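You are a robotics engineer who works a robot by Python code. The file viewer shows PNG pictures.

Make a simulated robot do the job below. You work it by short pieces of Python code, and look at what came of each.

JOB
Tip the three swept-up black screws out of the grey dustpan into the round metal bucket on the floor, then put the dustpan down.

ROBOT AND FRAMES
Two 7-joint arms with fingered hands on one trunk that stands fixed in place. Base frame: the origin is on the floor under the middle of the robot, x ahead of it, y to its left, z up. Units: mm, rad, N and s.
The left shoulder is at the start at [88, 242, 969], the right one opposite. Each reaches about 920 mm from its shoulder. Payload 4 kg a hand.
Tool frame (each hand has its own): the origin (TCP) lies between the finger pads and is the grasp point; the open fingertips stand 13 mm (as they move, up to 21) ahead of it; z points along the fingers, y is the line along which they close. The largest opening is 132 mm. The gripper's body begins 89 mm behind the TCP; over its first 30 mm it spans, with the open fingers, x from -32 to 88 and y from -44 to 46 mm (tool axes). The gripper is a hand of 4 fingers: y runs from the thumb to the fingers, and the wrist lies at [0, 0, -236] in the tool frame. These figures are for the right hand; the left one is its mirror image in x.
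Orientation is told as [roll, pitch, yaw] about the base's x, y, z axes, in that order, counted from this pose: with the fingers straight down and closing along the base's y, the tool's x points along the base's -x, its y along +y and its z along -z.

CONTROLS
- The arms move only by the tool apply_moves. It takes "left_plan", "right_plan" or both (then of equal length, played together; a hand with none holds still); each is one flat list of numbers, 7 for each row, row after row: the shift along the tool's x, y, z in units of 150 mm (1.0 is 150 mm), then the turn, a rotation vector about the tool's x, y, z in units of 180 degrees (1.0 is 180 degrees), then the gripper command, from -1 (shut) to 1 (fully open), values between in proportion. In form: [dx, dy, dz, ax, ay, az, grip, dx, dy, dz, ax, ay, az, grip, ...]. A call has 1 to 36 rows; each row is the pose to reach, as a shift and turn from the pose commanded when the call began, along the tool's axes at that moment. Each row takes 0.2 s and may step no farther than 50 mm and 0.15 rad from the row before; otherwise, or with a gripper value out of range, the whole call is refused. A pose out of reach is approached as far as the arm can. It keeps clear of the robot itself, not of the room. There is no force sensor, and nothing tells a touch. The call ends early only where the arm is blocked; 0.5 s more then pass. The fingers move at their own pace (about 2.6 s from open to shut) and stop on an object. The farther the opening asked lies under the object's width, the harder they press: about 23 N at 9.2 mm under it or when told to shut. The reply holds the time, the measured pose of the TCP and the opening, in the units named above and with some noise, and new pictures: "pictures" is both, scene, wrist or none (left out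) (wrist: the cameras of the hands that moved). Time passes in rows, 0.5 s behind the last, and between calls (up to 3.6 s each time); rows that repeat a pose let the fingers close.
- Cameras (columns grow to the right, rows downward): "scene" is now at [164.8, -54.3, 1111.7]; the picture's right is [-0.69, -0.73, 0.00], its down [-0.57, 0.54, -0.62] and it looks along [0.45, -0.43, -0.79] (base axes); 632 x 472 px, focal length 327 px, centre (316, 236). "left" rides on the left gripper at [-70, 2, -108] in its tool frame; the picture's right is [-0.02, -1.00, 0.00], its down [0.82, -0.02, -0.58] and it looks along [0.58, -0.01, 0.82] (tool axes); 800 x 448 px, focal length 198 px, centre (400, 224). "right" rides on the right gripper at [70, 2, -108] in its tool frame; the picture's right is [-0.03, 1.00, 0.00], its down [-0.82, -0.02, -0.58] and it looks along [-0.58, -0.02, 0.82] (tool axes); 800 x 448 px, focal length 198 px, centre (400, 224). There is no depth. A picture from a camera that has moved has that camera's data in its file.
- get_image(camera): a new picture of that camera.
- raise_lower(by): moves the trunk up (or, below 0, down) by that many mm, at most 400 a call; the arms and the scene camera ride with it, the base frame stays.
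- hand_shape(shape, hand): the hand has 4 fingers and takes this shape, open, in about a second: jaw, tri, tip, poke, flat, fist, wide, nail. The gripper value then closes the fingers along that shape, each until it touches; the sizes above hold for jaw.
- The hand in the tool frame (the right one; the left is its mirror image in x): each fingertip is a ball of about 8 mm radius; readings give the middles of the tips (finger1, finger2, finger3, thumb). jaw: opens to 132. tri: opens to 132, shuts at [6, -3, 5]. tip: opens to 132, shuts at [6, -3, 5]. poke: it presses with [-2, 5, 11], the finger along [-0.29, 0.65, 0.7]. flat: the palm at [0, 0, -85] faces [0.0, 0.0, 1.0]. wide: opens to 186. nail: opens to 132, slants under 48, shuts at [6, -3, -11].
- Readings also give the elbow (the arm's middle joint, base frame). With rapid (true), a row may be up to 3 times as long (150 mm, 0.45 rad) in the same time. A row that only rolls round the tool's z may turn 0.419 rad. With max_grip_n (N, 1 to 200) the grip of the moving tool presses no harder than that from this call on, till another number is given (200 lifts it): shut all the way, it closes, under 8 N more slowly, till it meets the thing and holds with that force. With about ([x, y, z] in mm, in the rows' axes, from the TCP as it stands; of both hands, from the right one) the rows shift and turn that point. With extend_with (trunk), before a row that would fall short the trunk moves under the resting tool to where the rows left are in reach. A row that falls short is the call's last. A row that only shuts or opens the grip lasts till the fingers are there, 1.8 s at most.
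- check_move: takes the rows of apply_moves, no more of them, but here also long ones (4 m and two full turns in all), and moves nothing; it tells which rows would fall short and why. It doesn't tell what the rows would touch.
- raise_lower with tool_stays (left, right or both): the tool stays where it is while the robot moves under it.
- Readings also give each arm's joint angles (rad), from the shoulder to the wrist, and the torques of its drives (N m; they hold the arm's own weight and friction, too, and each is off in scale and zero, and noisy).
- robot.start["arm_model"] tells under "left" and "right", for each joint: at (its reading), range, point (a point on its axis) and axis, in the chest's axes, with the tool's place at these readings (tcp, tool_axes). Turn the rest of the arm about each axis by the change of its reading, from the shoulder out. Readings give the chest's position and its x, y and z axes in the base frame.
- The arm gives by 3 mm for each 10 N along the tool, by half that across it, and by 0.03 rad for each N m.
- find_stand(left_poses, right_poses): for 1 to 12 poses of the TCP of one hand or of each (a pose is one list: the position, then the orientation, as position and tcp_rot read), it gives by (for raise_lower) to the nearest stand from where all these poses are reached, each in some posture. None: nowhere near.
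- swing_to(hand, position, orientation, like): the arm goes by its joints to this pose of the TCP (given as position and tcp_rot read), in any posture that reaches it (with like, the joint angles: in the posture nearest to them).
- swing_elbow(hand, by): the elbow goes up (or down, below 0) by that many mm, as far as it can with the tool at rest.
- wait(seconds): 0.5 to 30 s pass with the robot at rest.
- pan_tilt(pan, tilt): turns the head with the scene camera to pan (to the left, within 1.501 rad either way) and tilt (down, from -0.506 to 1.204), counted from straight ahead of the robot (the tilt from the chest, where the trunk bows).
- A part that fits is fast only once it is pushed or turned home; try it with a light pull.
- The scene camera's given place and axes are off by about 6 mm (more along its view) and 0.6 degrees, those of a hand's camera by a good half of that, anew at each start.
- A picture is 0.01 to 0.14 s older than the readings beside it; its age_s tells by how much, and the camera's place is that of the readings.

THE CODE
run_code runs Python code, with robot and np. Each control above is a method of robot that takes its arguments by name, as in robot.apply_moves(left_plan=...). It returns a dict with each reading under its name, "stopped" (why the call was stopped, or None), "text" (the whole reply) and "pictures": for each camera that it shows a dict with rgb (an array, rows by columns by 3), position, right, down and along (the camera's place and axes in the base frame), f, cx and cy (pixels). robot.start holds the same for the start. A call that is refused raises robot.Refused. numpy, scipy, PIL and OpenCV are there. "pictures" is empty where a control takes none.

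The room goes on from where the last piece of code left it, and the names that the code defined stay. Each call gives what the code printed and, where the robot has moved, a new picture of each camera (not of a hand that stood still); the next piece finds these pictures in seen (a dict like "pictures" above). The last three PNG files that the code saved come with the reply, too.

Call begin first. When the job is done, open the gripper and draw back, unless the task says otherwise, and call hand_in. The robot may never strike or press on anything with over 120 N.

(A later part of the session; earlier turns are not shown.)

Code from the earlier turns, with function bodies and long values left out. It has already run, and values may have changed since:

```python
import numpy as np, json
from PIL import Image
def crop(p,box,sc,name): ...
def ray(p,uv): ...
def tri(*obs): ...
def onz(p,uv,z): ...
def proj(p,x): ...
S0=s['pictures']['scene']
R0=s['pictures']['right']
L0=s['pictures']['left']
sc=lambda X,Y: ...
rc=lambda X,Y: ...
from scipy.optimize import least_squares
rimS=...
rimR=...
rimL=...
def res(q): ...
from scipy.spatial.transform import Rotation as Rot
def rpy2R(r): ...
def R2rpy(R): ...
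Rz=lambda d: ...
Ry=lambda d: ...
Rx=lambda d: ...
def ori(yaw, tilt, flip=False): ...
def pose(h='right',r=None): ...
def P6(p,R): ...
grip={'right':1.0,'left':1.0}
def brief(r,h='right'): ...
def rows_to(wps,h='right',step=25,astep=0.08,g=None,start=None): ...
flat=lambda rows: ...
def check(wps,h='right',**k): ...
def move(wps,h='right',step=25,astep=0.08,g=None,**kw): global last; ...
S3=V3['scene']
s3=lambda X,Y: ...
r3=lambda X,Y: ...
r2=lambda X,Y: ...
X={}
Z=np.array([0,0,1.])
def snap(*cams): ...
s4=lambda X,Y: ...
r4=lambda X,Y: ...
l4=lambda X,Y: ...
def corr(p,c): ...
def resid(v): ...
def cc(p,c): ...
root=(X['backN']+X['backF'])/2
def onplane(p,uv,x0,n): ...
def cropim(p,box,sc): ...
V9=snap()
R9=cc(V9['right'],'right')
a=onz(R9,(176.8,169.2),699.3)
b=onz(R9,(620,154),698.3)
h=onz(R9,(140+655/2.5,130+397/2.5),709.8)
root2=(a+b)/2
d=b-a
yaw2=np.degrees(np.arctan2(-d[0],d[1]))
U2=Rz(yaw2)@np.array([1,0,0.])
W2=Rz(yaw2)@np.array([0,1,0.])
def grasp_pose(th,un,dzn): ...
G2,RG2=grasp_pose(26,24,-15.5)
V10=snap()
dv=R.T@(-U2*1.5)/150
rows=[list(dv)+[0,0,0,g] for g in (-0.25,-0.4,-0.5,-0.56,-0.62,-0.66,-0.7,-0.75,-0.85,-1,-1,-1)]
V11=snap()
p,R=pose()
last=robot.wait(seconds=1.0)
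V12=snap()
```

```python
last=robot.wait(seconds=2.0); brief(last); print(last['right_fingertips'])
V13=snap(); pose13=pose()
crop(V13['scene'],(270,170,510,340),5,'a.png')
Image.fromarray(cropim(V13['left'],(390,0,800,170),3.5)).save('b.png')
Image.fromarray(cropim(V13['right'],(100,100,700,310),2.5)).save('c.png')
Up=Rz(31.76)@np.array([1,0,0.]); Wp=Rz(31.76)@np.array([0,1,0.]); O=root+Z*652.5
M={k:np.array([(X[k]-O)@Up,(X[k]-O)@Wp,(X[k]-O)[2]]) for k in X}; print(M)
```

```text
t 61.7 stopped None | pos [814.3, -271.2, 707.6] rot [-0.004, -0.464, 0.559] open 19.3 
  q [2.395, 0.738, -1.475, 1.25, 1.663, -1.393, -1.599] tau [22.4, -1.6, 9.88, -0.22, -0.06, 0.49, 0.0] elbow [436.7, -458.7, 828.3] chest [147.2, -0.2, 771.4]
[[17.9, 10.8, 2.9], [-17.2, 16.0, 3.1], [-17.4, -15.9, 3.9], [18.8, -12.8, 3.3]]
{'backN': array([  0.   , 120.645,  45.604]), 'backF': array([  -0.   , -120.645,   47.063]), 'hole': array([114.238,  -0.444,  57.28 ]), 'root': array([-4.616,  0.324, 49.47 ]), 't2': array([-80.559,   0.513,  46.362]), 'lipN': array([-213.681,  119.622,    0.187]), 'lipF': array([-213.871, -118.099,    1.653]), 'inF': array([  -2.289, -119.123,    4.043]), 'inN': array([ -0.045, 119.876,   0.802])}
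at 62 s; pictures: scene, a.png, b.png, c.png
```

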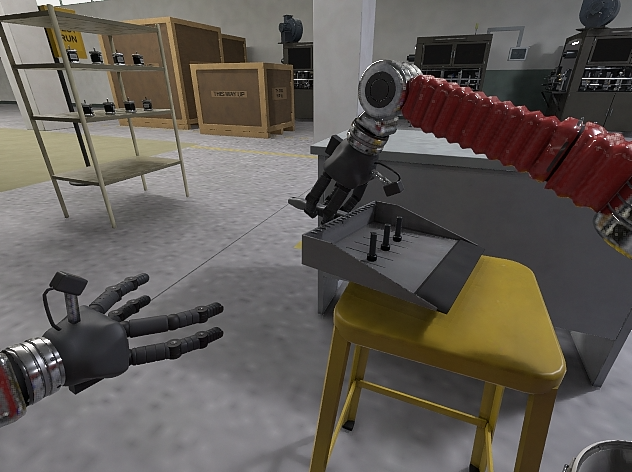

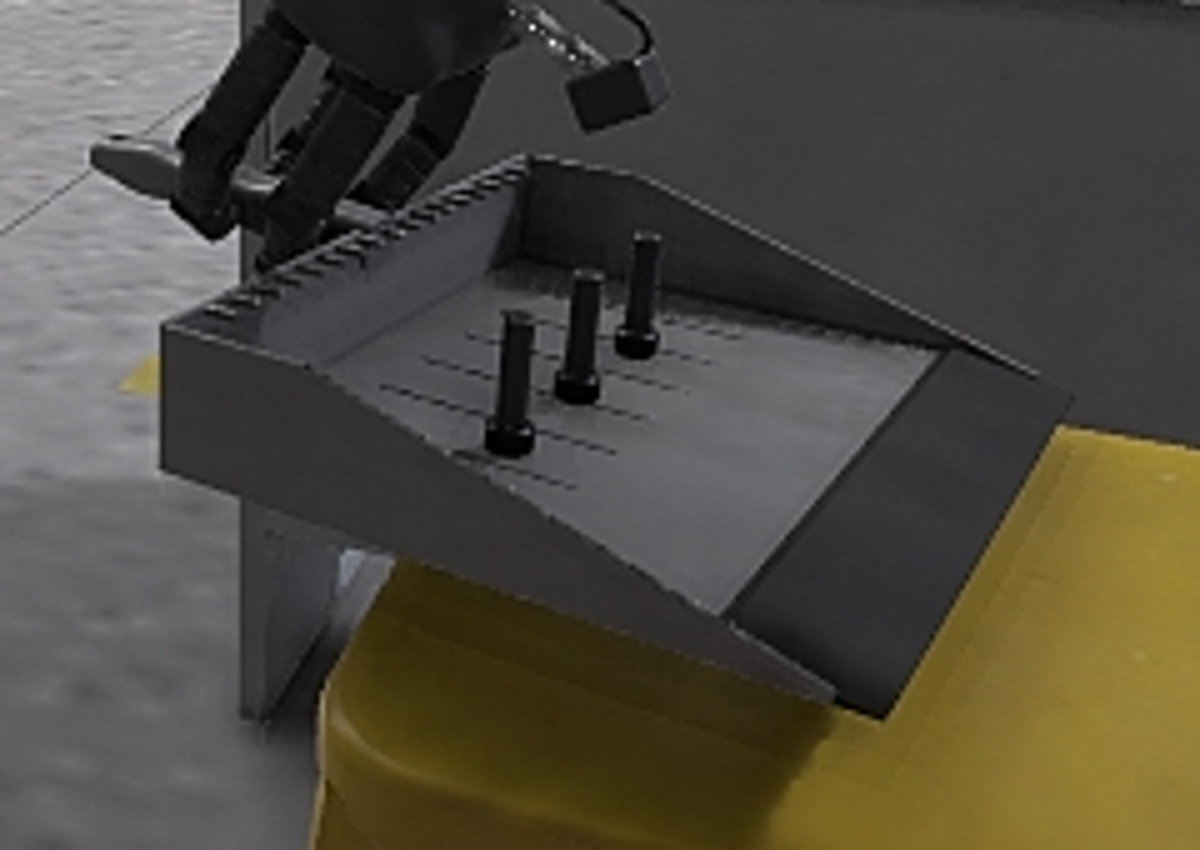

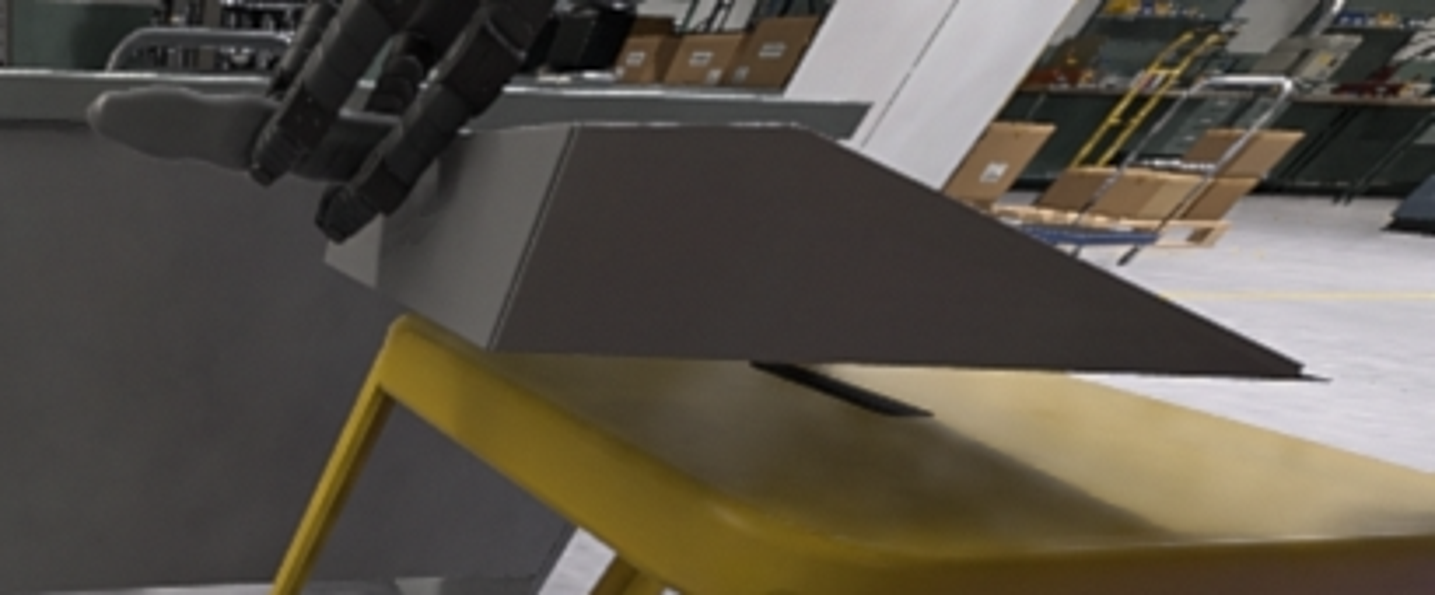

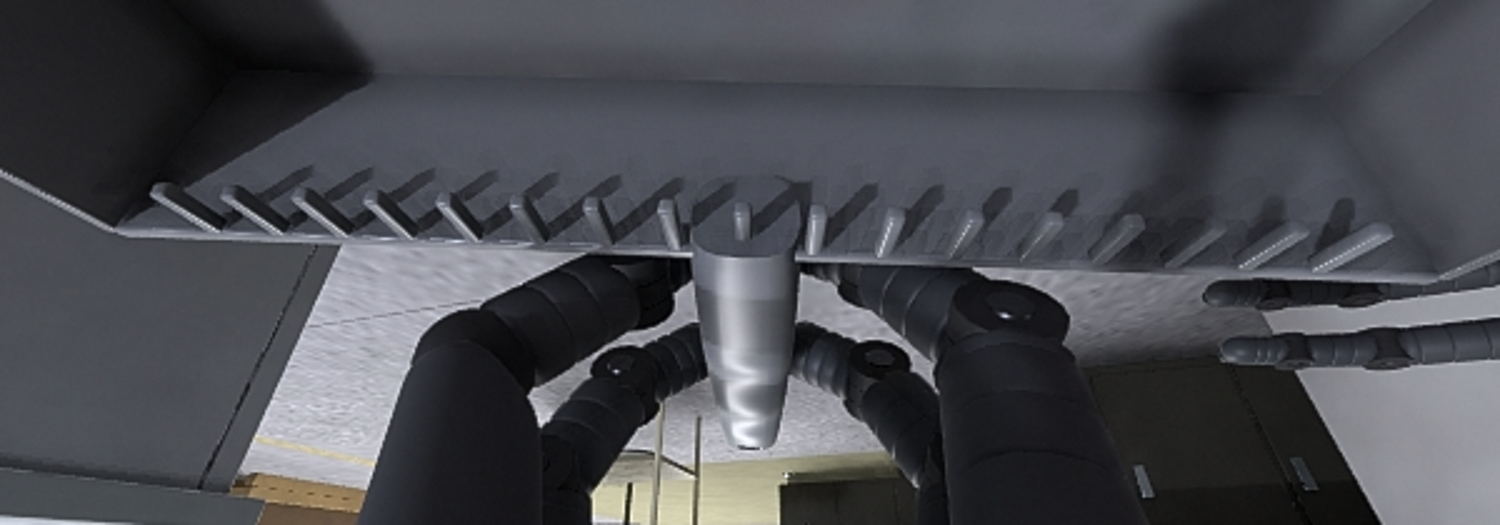

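```python
M={'backN':[0,120.7,46.3],'backF':[0,-120.7,46.3],'hole':[114.2,0,57.3],'lipN':[-213.8,119,1],'lipF':[-213.8,-119,1],'inF':[-2,-119,2.5],'inN':[-2,119,2.5]}
M={k:np.array(v,float) for k,v in M.items()}
def fitpan(obs,p0,R0_):
    def r(v):
        R=R0_@Rot.from_rotvec(v[3:]).as_matrix()
        return np.concatenate([proj(c,p0+v[:3]+R@M[k])-uv for c,k,uv in obs])
    f=least_squares(r,np.zeros(6)); R=R0_@Rot.from_rotvec(f.x[3:]).as_matrix(); p=p0+f.x[:3]
    print('pan',p,'roll,pitch,yaw',Rot.from_matrix(R).as_euler('xyz',degrees=True),'res',np.round(f.fun,1)); return p,R
s_=lambda x,y:np.array((270+x/5,170+y/5)); l_=lambda x,y:np.array((390+x/3.5,y/3.5)); r_=lambda x,y:np.array((100+x/2.5,100+y/2.5))
Sc,Lc,Rc=[cc(V13[c],c) for c in('scene','left','right')]
obs=[(Sc,'backN',s_(163,326)),(Sc,'backF',s_(527,156)),(Sc,'lipN',s_(884,719)),(Sc,'lipF',s_(1075,397)),(Sc,'hole',s_(116,138)),
(Lc,'backN',l_(574,124)),(Lc,'lipN',l_(1330,379)),(Lc,'lipF',l_(934,414)),(Rc,'backF',r_(116,233)),(Rc,'backN',r_(1440,280)),(Rc,'hole',r_(750,446)),(Rc,'inF',r_(234,70)),(Rc,'inN',r_(1322,95))]
pp,Rp=fitpan(obs,O,Rz(31.76))
for k in('lipN','lipF'): print(k,pp+Rp@M[k])
ph,Rh=pose13
Tp=Rh.T@(pp-ph); TR=Rh.T@Rp; print(Tp,Rot.from_matrix(TR).as_rotvec(degrees=True))
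views=[(cc(S0,'scene'),rimS),(cc(R0,'right'),rimR),(cc(L0,'left'),rimL)]
def res(q): return [np.hypot(*(onz(p,uv,q[2])[:2]-q[:2]))-q[3] for p,pp_ in views for uv in pp_]
f=least_squares(res,[300,-650,280,140]);print(f.x,np.round(f.fun))
for p,pp_ in views[:2]: print(np.round([onz(p,uv,f.x[2])[:2]-f.x[:2] for uv in pp_]).tolist())
```

```text
pan [ 773.644 -284.848  674.6  ] roll,pitch,yaw [ 2.551  0.767 29.115] res [ -6.    1.4   1.1  -0.4  -8.8   6.4   1.9   2.4   0.1  -0.3  -4.7   2.9   6.9   7.5 -43.5 -39.9  -4.   -3.9   2.1   1.2   2.9   1.2  -0.7  -6.9   2.2   4.5]
lipN [ 529.127 -285.002  683.756]
lipF [ 644.69  -492.793  673.165]
[52.064 10.034 10.806] [   4.646 -152.625    2.811]
[ 312.599 -676.012  296.3    161.44 ] [-2. -2. -2. -2. -1. 10. -2.  1.  1.  0. -1. -1. -1.  2.  0. -4.  1.  2.  2.  2.  0.  4.  5.  3. -0. -4. -2.  8. -1. -0. -0. -1. -0. -0. -4. -1.  8. -4. -7.
 -7. -2.]
[[115.0, 110.0], [151.0, 53.0], [159.0, -11.0], [141.0, -75.0], [99.0, -126.0], [54.0, -163.0], [-48.0, -152.0], [-110.0, -120.0], [-147.0, -69.0], [-162.0, -1.0], [-147.0, 64.0], [-109.0, 118.0], [-66.0, 147.0], [-7.0, 163.0], [54.0, 152.0]]
[[-78.0, -137.0], [-129.0, -98.0], [-157.0, -45.0], [-163.0, 14.0], [-148.0, 71.0], [-105.0, 123.0], [-50.0, 158.0], [15.0, 166.0], [87.0, 139.0], [144.0, 73.0], [157.0, -11.0], [128.0, -95.0], [53.0, -161.0], [-12.0, -160.0]]
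at 62 s; pictures: none, as the robot has not moved
```

```python
obs2=[o for i,o in enumerate(obs) if i!=7]
pp,Rp=fitpan(obs2,O,Rz(31.76))
for k in('lipN','lipF'): print(k,pp+Rp@M[k])
Tp=Rh.T@(pp-ph); TR=Rh.T@Rp; print(Tp)
B=np.array([312.6,-676.,296.])
LIP=np.array([-213.8,0,1.])
def tool_from_pan(pt_world,yaw,tip,pt=LIP,roll=0):
    # tip>0: lip down. pan x points to the handle
    Rp_=Rz(yaw)@Ry(-tip)@Rx(roll); pp_=np.array(pt_world,float)-Rp_@pt
    R=Rp_@TR.T; return pp_-R@Tp,R
def pan_now(r=None):
    p,R=pose('right',r); return p+R@Tp,R@TR
def hd(y): return Rz(y)@np.array([1,0,0.])
lip0=pp+Rp@LIP; print(lip0)
for yb in (-20,-35,-50):
    wps=[tool_from_pan(lip0+Z*45,31,-4),tool_from_pan([470,-600,720],0,-4),tool_from_pan(B+hd(yb)*30+Z*420,yb,-4),tool_from_pan(B+hd(yb)*30+Z*40,yb,-2),tool_from_pan(B+hd(yb)*30+Z*30,yb,35),tool_from_pan(B+hd(yb)*20+Z*30,yb,75)]
    print(yb,[np.round(w[0]) for w in wps])
    check(wps,step=60,astep=0.2)
```

```text
pan [ 777.031 -289.381  674.183] roll,pitch,yaw [ 3.532  1.173 31.424] res [-1.3 -0.4 -0.2 -0.6 -0.8 -0.8  0.3 -1.1  0.3 -0.  -1.9  0.1 -1.5 -0.8 -0.3 -0.4  0.6 -0.   0.8  0.1 -0.1 -0.8  1.   0.2]
lipN [ 532.879 -299.437  686.887]
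lipF [ 656.474 -502.3    672.229]
[51.833  4.398 11.411]
[ 594.677 -400.869  679.558]
-20 [array([ 815., -271.,  740.]), array([ 726., -602.,  736.]), array([ 581., -776.,  732.]), array([ 580., -775.,  361.]), array([ 518., -753.,  499.]), array([ 362., -696.,  580.])]
26 rows: every row is in reach
right fingertips at the last pose, as now bent (base frame): [[372.0, -689.0, 564.0], [367.0, -681.0, 599.0], [355.0, -710.0, 600.0], [363.0, -711.0, 564.0]]
-35 [array([ 815., -271.,  740.]), array([ 726., -602.,  736.]), array([ 546., -842.,  732.]), array([ 545., -841.,  361.]), array([ 491., -803.,  499.]), array([ 355., -708.,  580.])]
27 rows: every row is in reach
right fingertips at the last pose, as now bent (base frame): [[367.0, -704.0, 564.0], [364.0, -695.0, 599.0], [345.0, -720.0, 600.0], [352.0, -723.0, 564.0]]
-50 [array([ 815., -271.,  740.]), array([ 726., -602.,  736.]), array([ 495., -896.,  732.]), array([ 495., -896.,  361.]), array([ 452., -845.,  499.]), array([ 346., -718.,  580.])]
29 rows: every row is in reach
right fingertips at the last pose, as now bent (base frame): [[358.0, -717.0, 564.0], [357.0, -708.0, 599.0], [333.0, -727.0, 600.0], [339.0, -732.0, 564.0]]
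at 62 s; pictures: scene
```

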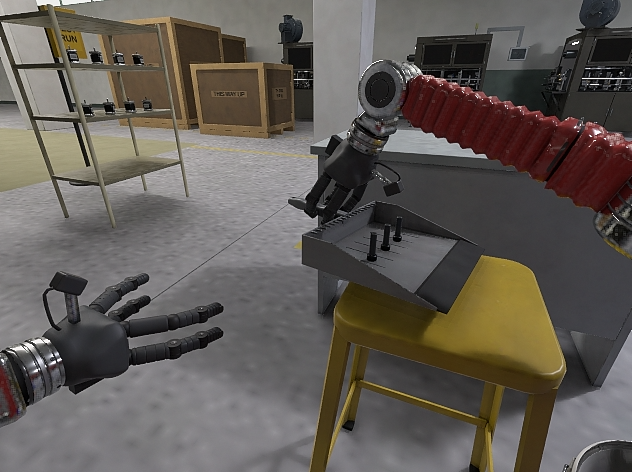

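```python
print('desk foot',onz(cc(S3,'scene'),(319,314),0),onz(cc(S3,'scene'),(594,386),0))
def state_now():
    p,R=pan_now(); e=Rot.from_matrix(R).as_euler('xyz',degrees=True)
    return np.r_[p+R@LIP,e[2],-e[1],e[0]]   # lip xyz, yaw, tip, roll
def glide(states,n,ease=True,dry=False,**kw):
    global last
    S=np.array([state_now()]+[np.array(x,float) for x in states])
    w=np.array([1,1,1,4,4,3.]); L=np.r_[0,np.cumsum(np.linalg.norm(np.diff(S,axis=0)*w,axis=1))]
    t=np.arange(1,n+1)/n
    if ease: t=0.15*t+0.85*(1-np.cos(np.pi*t))/2
    p0,R0_=pose(); rows=[]
    for ti in t:
        x=np.array([np.interp(ti*L[-1],L,S[:,j]) for j in range(6)])
        p,R=tool_from_pan(x[:3],x[3],x[4],roll=x[5])
        rows.append(list(R0_.T@(p-p0)/150)+list(Rot.from_matrix(R0_.T@R).as_rotvec()/np.pi)+[grip['right']])
    if dry: print(robot.check_move(right_plan=flat(rows))['text']); return
    last=robot.apply_moves(right_plan=flat(rows),**kw); brief(last); print('  state',state_now(),last['right_fingertips']); return last
print(state_now())
glide([[590,-405,735,30,-4,0]],14)
V14=snap()
Image.fromarray(np.vstack([cropim(q['right'],(100,130,700,310),2) for q in (V13,V14)])).save('c.png')
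```

```text
desk foot [1377.009 -506.831   -0.   ] [  665.418 -1224.65     -0.   ]
[ 594.677 -400.869  679.558   31.424   -1.173    3.532]
t 64.7 stopped None | pos [811.2, -277.8, 751.9] rot [-0.071, -0.409, 0.567] open 19.0 
  q [2.487, 0.674, -1.499, 1.162, 1.646, -1.504, -1.611] tau [22.77, -2.45, 9.11, -0.61, -0.16, 0.36, -0.02] elbow [440.3, -438.2, 855.2] chest [147.2, -0.2, 771.4]
  state [ 588.667 -404.691  737.331   30.091   -4.232   -0.032] [[17.9, 10.8, 2.9], [-17.2, 16.0, 3.1], [-17.4, -15.9, 3.9], [18.0, -12.8, 3.4]]
at 65 s; pictures: scene, right, c.png
```

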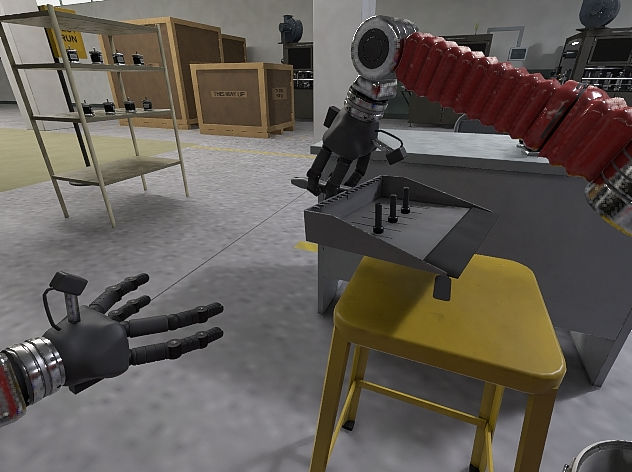

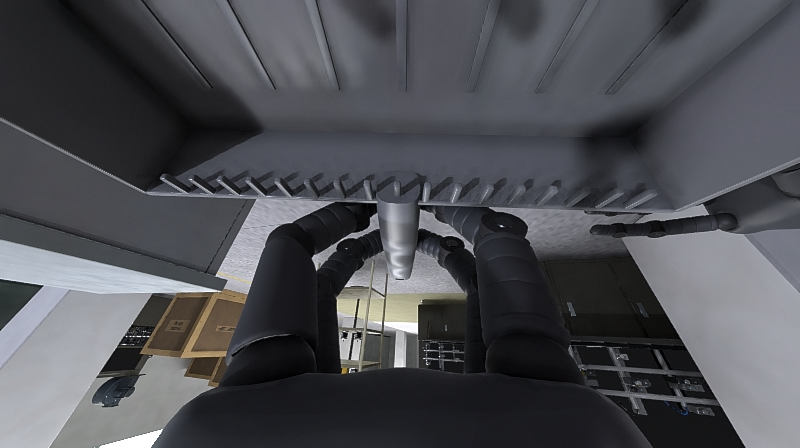

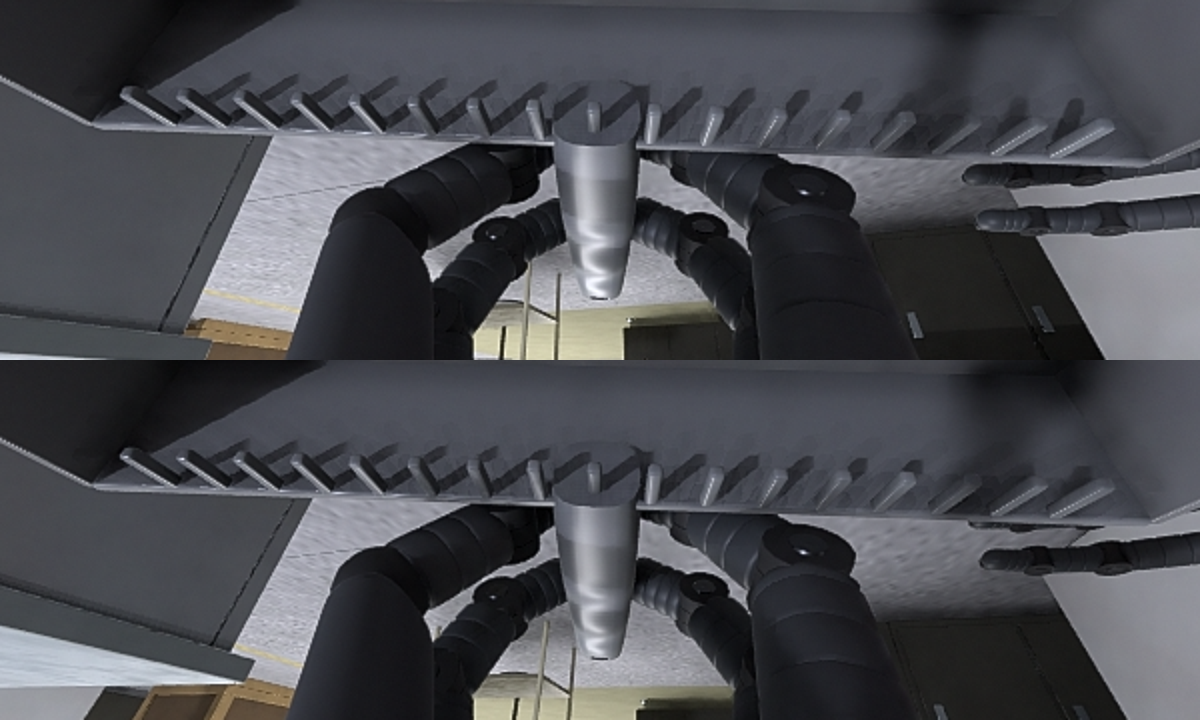

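```python
glide([[480,-600,715,-5,-4,0]],30)
last=robot.pan_tilt(pan=-0.85,tilt=0.65)
V15=snap()
Image.fromarray(np.vstack([cropim(q['right'],(100,130,700,310),2) for q in (V14,V15)])).save('c.png')
```

```text
t 71.2 stopped None | pos [735.3, -624.2, 729.9] rot [-0.067, -0.415, -0.048] open 18.2 
  q [2.506, 1.091, -1.527, 0.997, 1.466, -1.531, -1.618] tau [17.0, -5.91, 8.3, 1.16, -0.22, 0.38, 0.02] elbow [342.3, -543.9, 831.1] chest [146.8, -0.9, 773.3]
  state [ 480.385 -599.805  713.841   -5.039   -3.897    0.192] [[18.0, 10.4, 2.8], [-17.2, 16.0, 3.1], [-17.4, -15.9, 3.9], [18.0, -12.8, 3.4]]
at 72 s; pictures: scene, right, c.png
```

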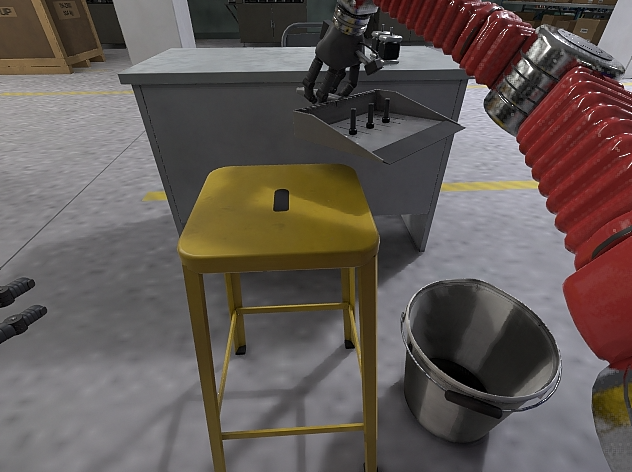

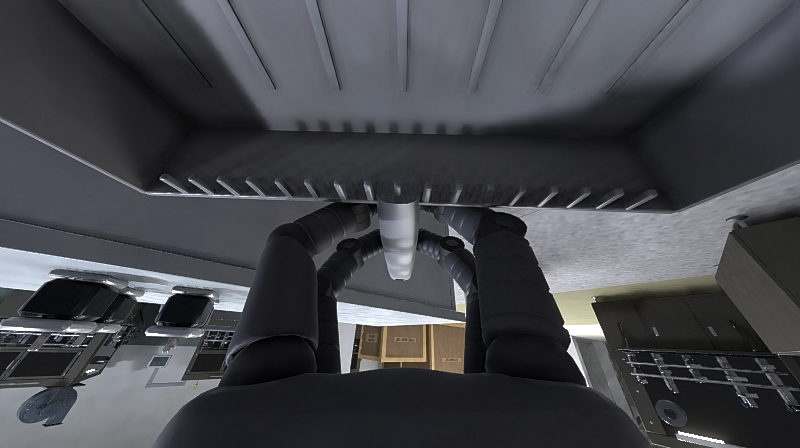

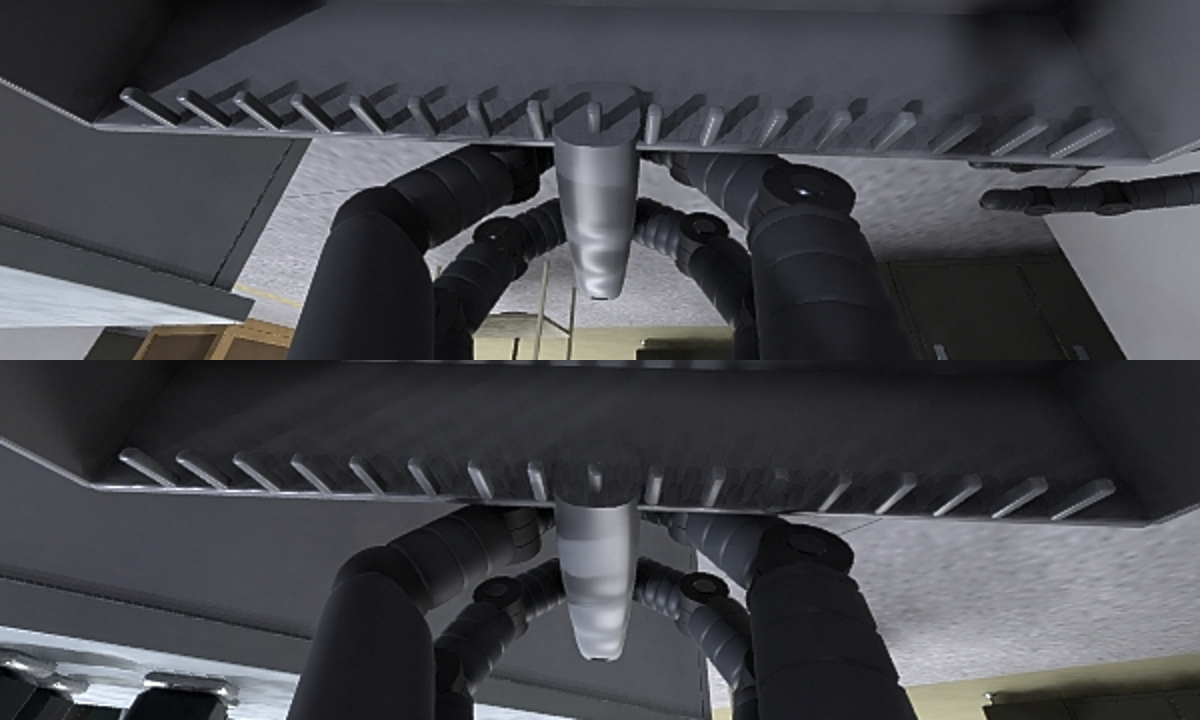

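```python
YB=-35
tgt=B+hd(YB)*45
glide([[400,-700,700,-28,-4,0],[360,-705,600,YB,-4,0]],24)
glide([[tgt[0],tgt[1],365,YB,-4,0]],22)
last=robot.pan_tilt(pan=-1.05,tilt=0.85)
V16=snap()
Image.fromarray(np.vstack([cropim(q['right'],(100,130,700,310),2) for q in (V15,V16)])).save('c.png')
```

```text
t 78.2 stopped None | pos [568.7, -853.4, 614.8] rot [-0.073, -0.412, -0.568] open 18.2 
  q [2.281, 1.419, -1.48, 0.853, 1.372, -1.332, -1.562] tau [10.39, -2.15, 7.77, 1.65, -0.26, 0.47, 0.01] elbow [243.5, -586.2, 782.7] chest [145.9, -0.6, 777.3]
  state [ 359.872 -705.111  599.44   -34.993   -4.056   -0.13 ] [[18.0, 10.4, 2.8], [-17.2, 16.0, 3.1], [-17.4, -15.9, 3.9], [18.0, -12.8, 3.4]]
t 83.5 stopped None | pos [559.7, -851.6, 381.2] rot [-0.071, -0.416, -0.567] open 18.6 
  q [1.82, 1.347, -1.752, 0.768, 1.85, -0.742, -1.597] tau [10.94, 8.12, 6.88, -2.77, -0.17, 0.48, 0.02] elbow [262.4, -578.7, 719.8] chest [147.6, 0.1, 771.8]
  state [ 350.673 -703.698  364.84   -34.882   -3.831   -0.015] [[18.0, 10.4, 2.8], [-17.2, 16.0, 3.1], [-17.4, -15.9, 3.9], [18.0, -12.2, 3.2]]
at 85 s; pictures: scene, right, c.png
```

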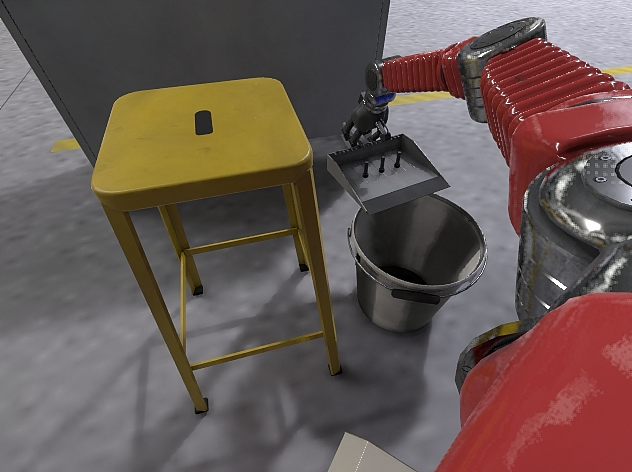

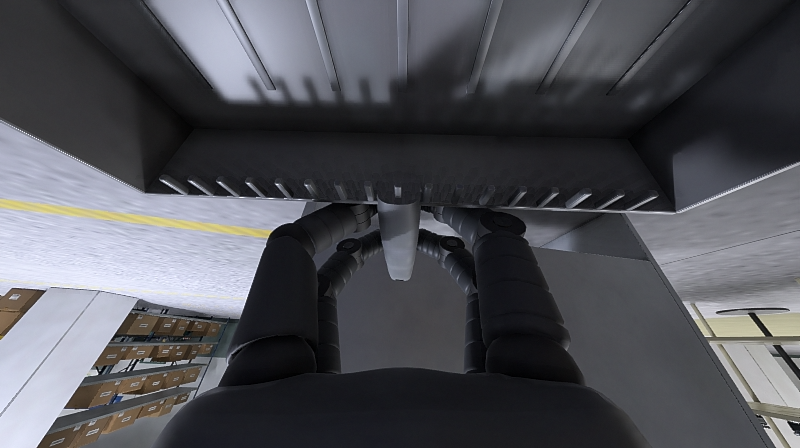

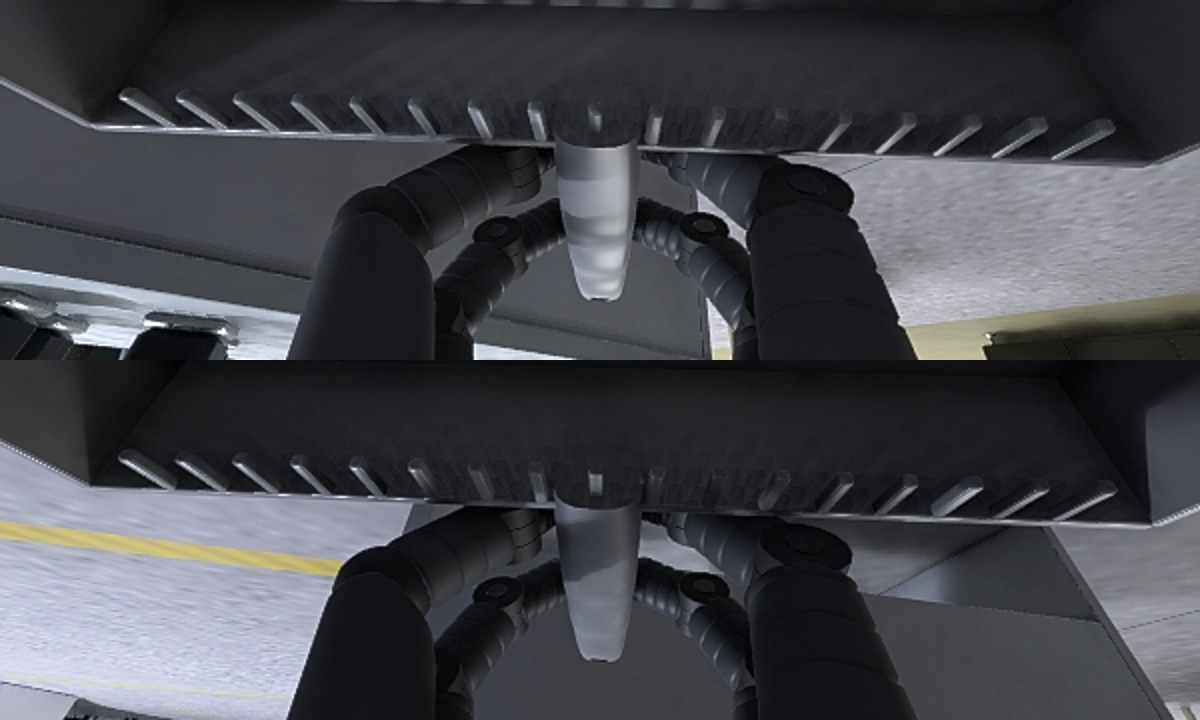

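```python
from PIL import ImageDraw
def overlay(p,cam,box,sc,name):
    c=cc(p,cam); im=Image.fromarray(cropim(p,box,sc)); d=ImageDraw.Draw(im)
    f=lambda x:tuple((proj(c,x)-np.array(box[:2]))*sc)
    for a in range(0,360,10):
        x,y=f(B+hd(a)*161.5); d.ellipse([x-2,y-2,x+2,y+2],fill=(0,255,0))
    pp_,Rp_=pan_now()
    for k in ('lipN','lipF','backN','backF'):
        w=pp_+Rp_@M[k]; x,y=f(w); d.ellipse([x-3,y-3,x+3,y+3],fill=(255,0,0))
        if k[0]=='l':
            x2,y2=f([w[0],w[1],B[2]]); d.line([x,y,x2,y2],fill=(255,255,0))
    im.save(name)
overlay(V16['scene'],'scene',(310,110,510,340),5,'a.png')
overlay(V16['left'],'left',(540,150,790,350),5,'b.png')
```

```text
at 85 s; pictures: a.png, b.png
```

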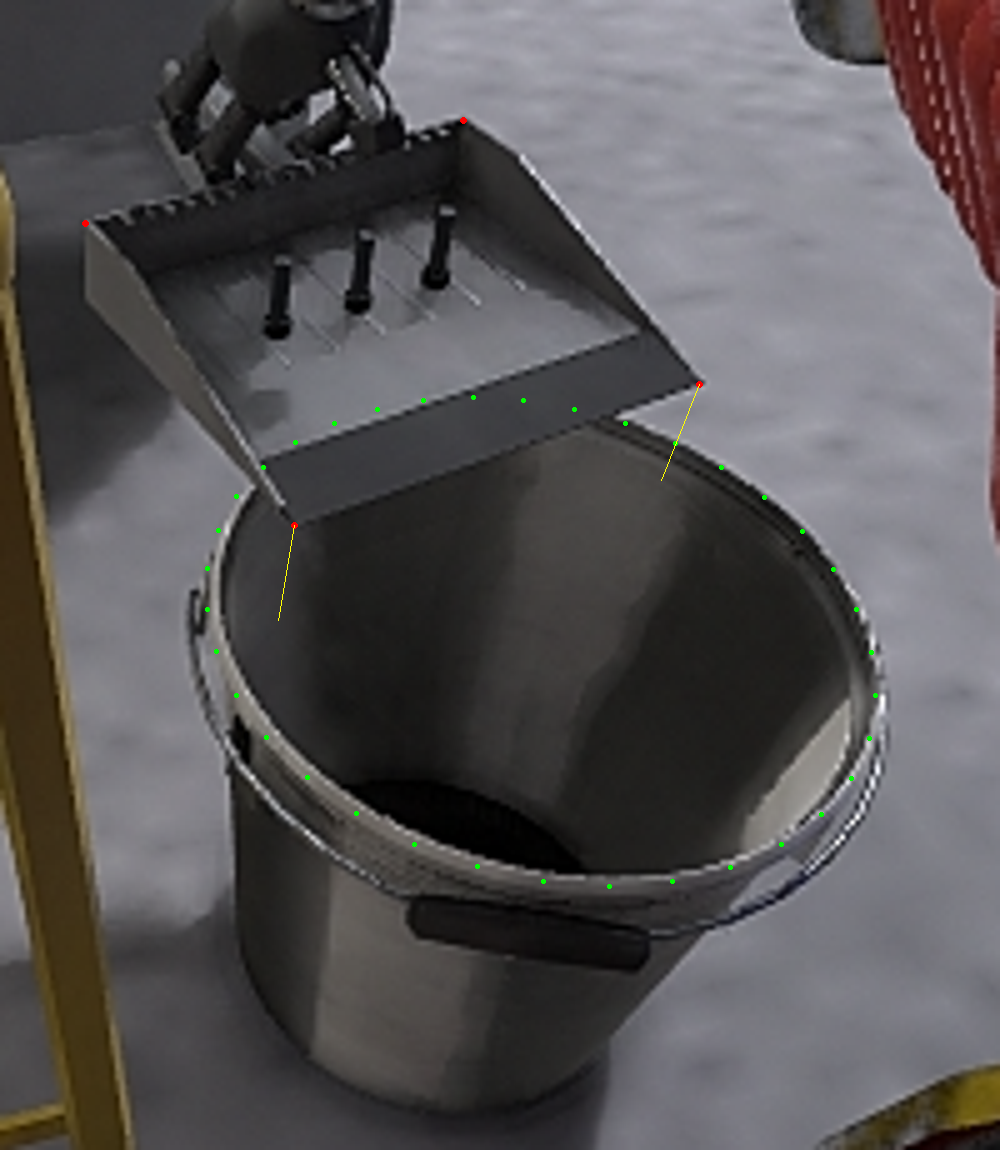

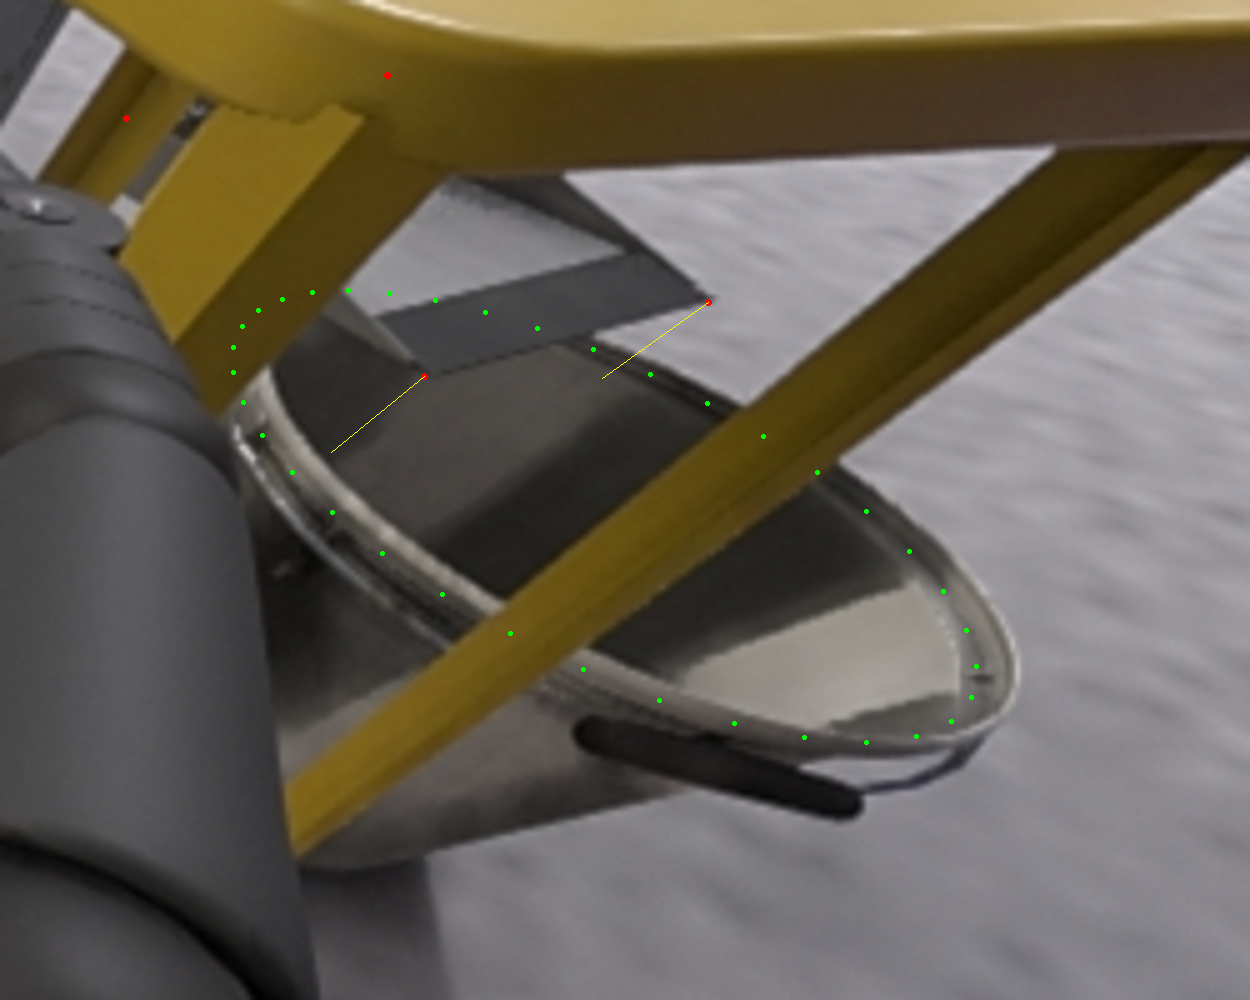

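```python
tg=B+hd(YB)*35
glide([[tg[0],tg[1],328,YB,8,0],[tg[0],tg[1],324,YB,35,0]],30)
last=robot.wait(seconds=1.0)
V17=snap()
overlay(V17['scene'],'scene',(310,110,510,340),5,'a.png')
Image.fromarray(np.vstack([cropim(q['right'],(100,130,700,310),2) for q in (V16,V17)])).save('c.png')
```

```text
t 91.6 stopped None | pos [495.0, -805.1, 501.2] rot [-0.123, -1.089, -0.536] open 17.6 
  q [2.211, 1.984, -2.028, 1.738, 0.173, -0.415, -0.133] tau [0.55, -0.69, 10.66, 0.46, -0.53, 0.09, -0.06] elbow [45.7, -576.4, 744.8] chest [147.2, 0.2, 771.9]
  state [ 341.126 -693.848  328.63   -35.302   34.781    0.124] [[17.8, 7.8, 1.6], [-18.0, 16.5, 2.7], [-18.4, -14.7, 2.9], [19.1, -10.8, 2.2]]
at 93 s; pictures: scene, right, a.png, c.png
```

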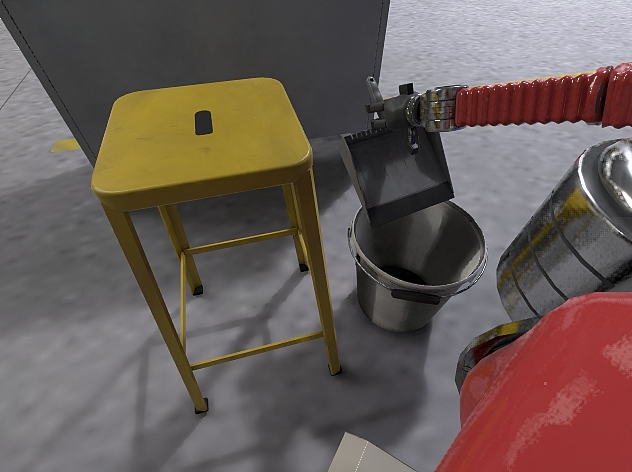

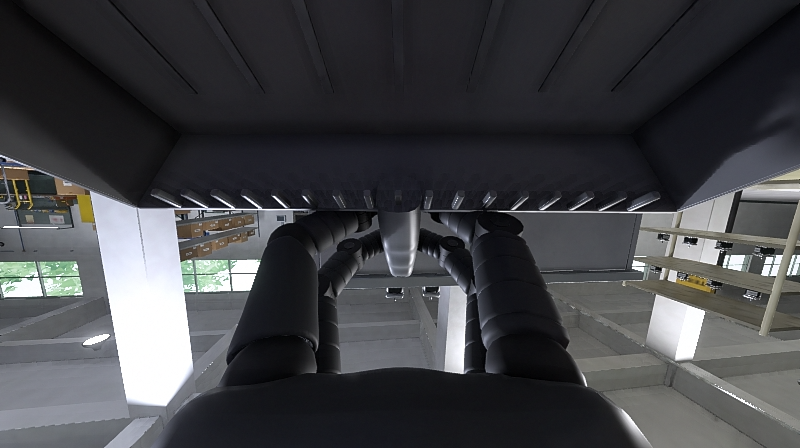

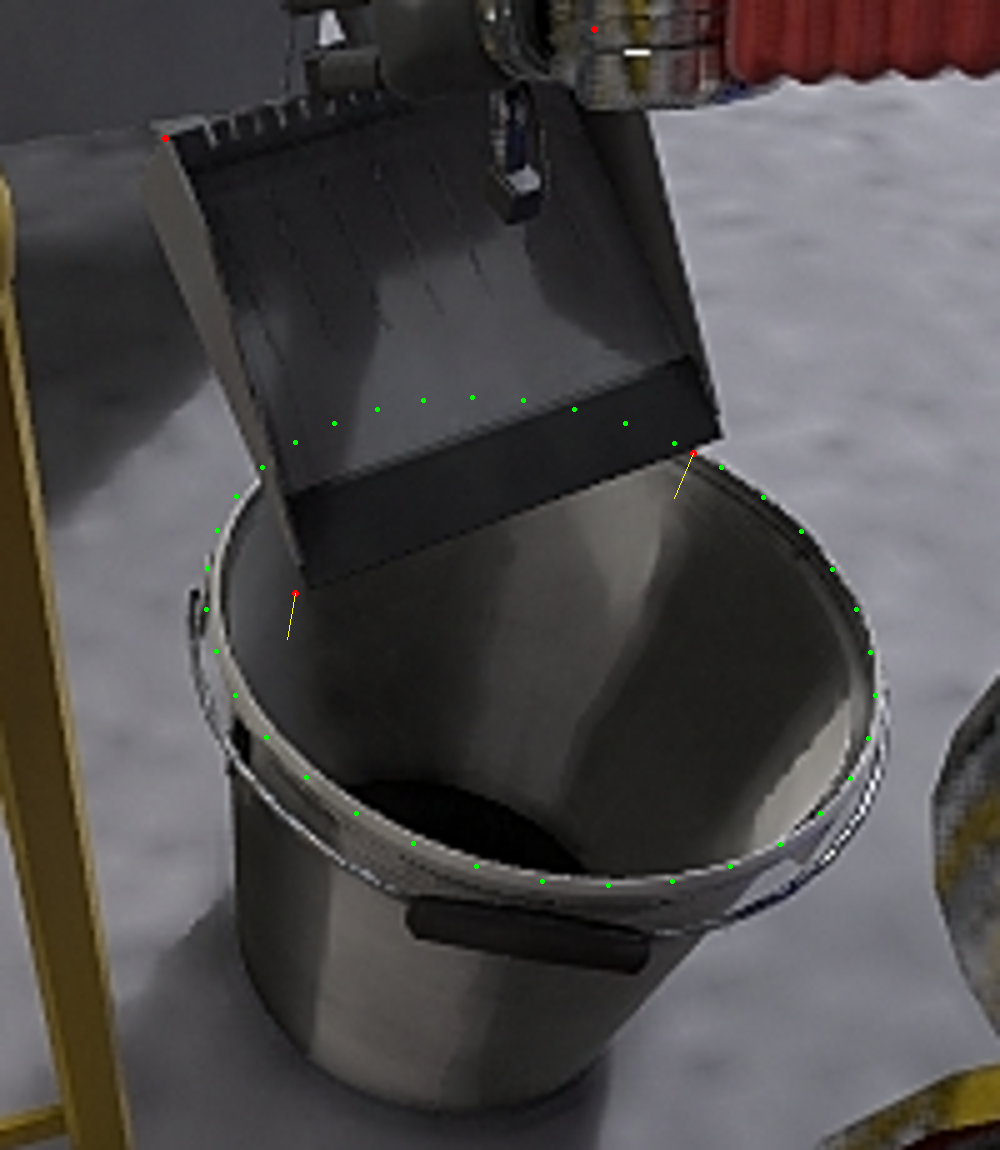

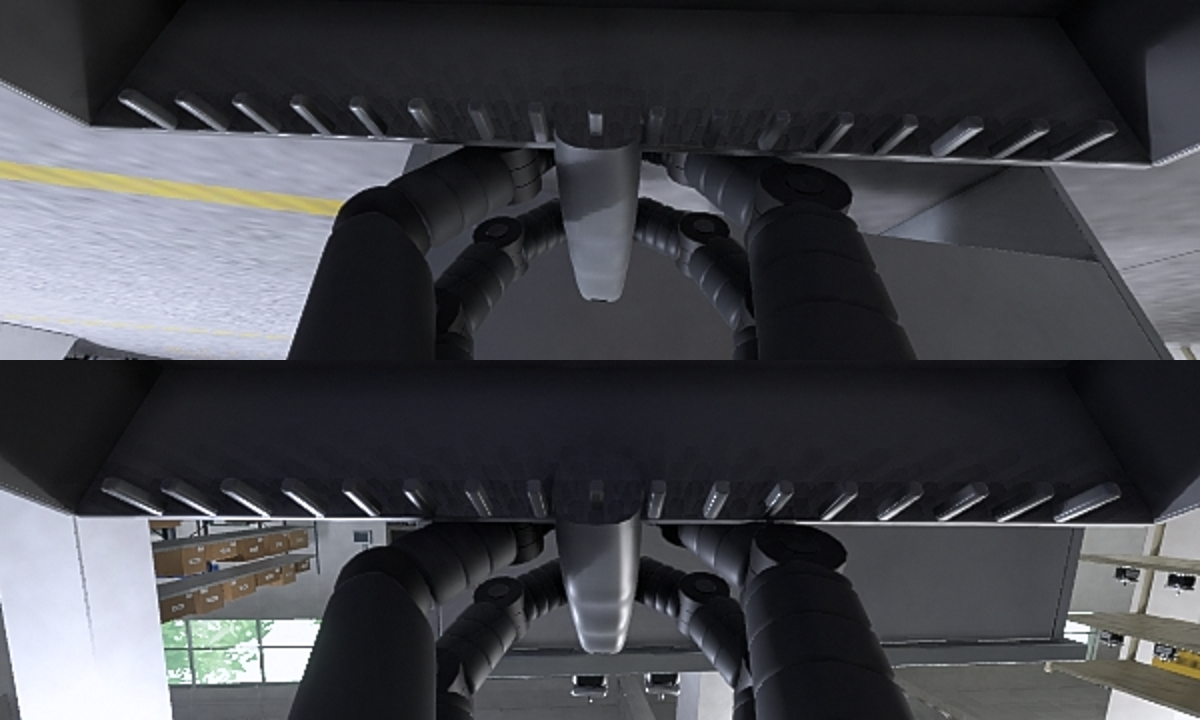

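```python
def gam(a,g=0.5): return (255*(a/255.)**g).astype(np.uint8)
Image.fromarray(gam(cropim(V17['scene'],(320,70,510,340),5),0.55)).save('a.png')
Image.fromarray(gam(cropim(V17['left'],(500,100,800,400),4),0.6)).save('b.png')
Image.fromarray(gam(cropim(V17['right'],(0,0,800,300),1.8),0.55)).save('c.png')
```

```text
at 93 s; pictures: a.png, b.png, c.png
```

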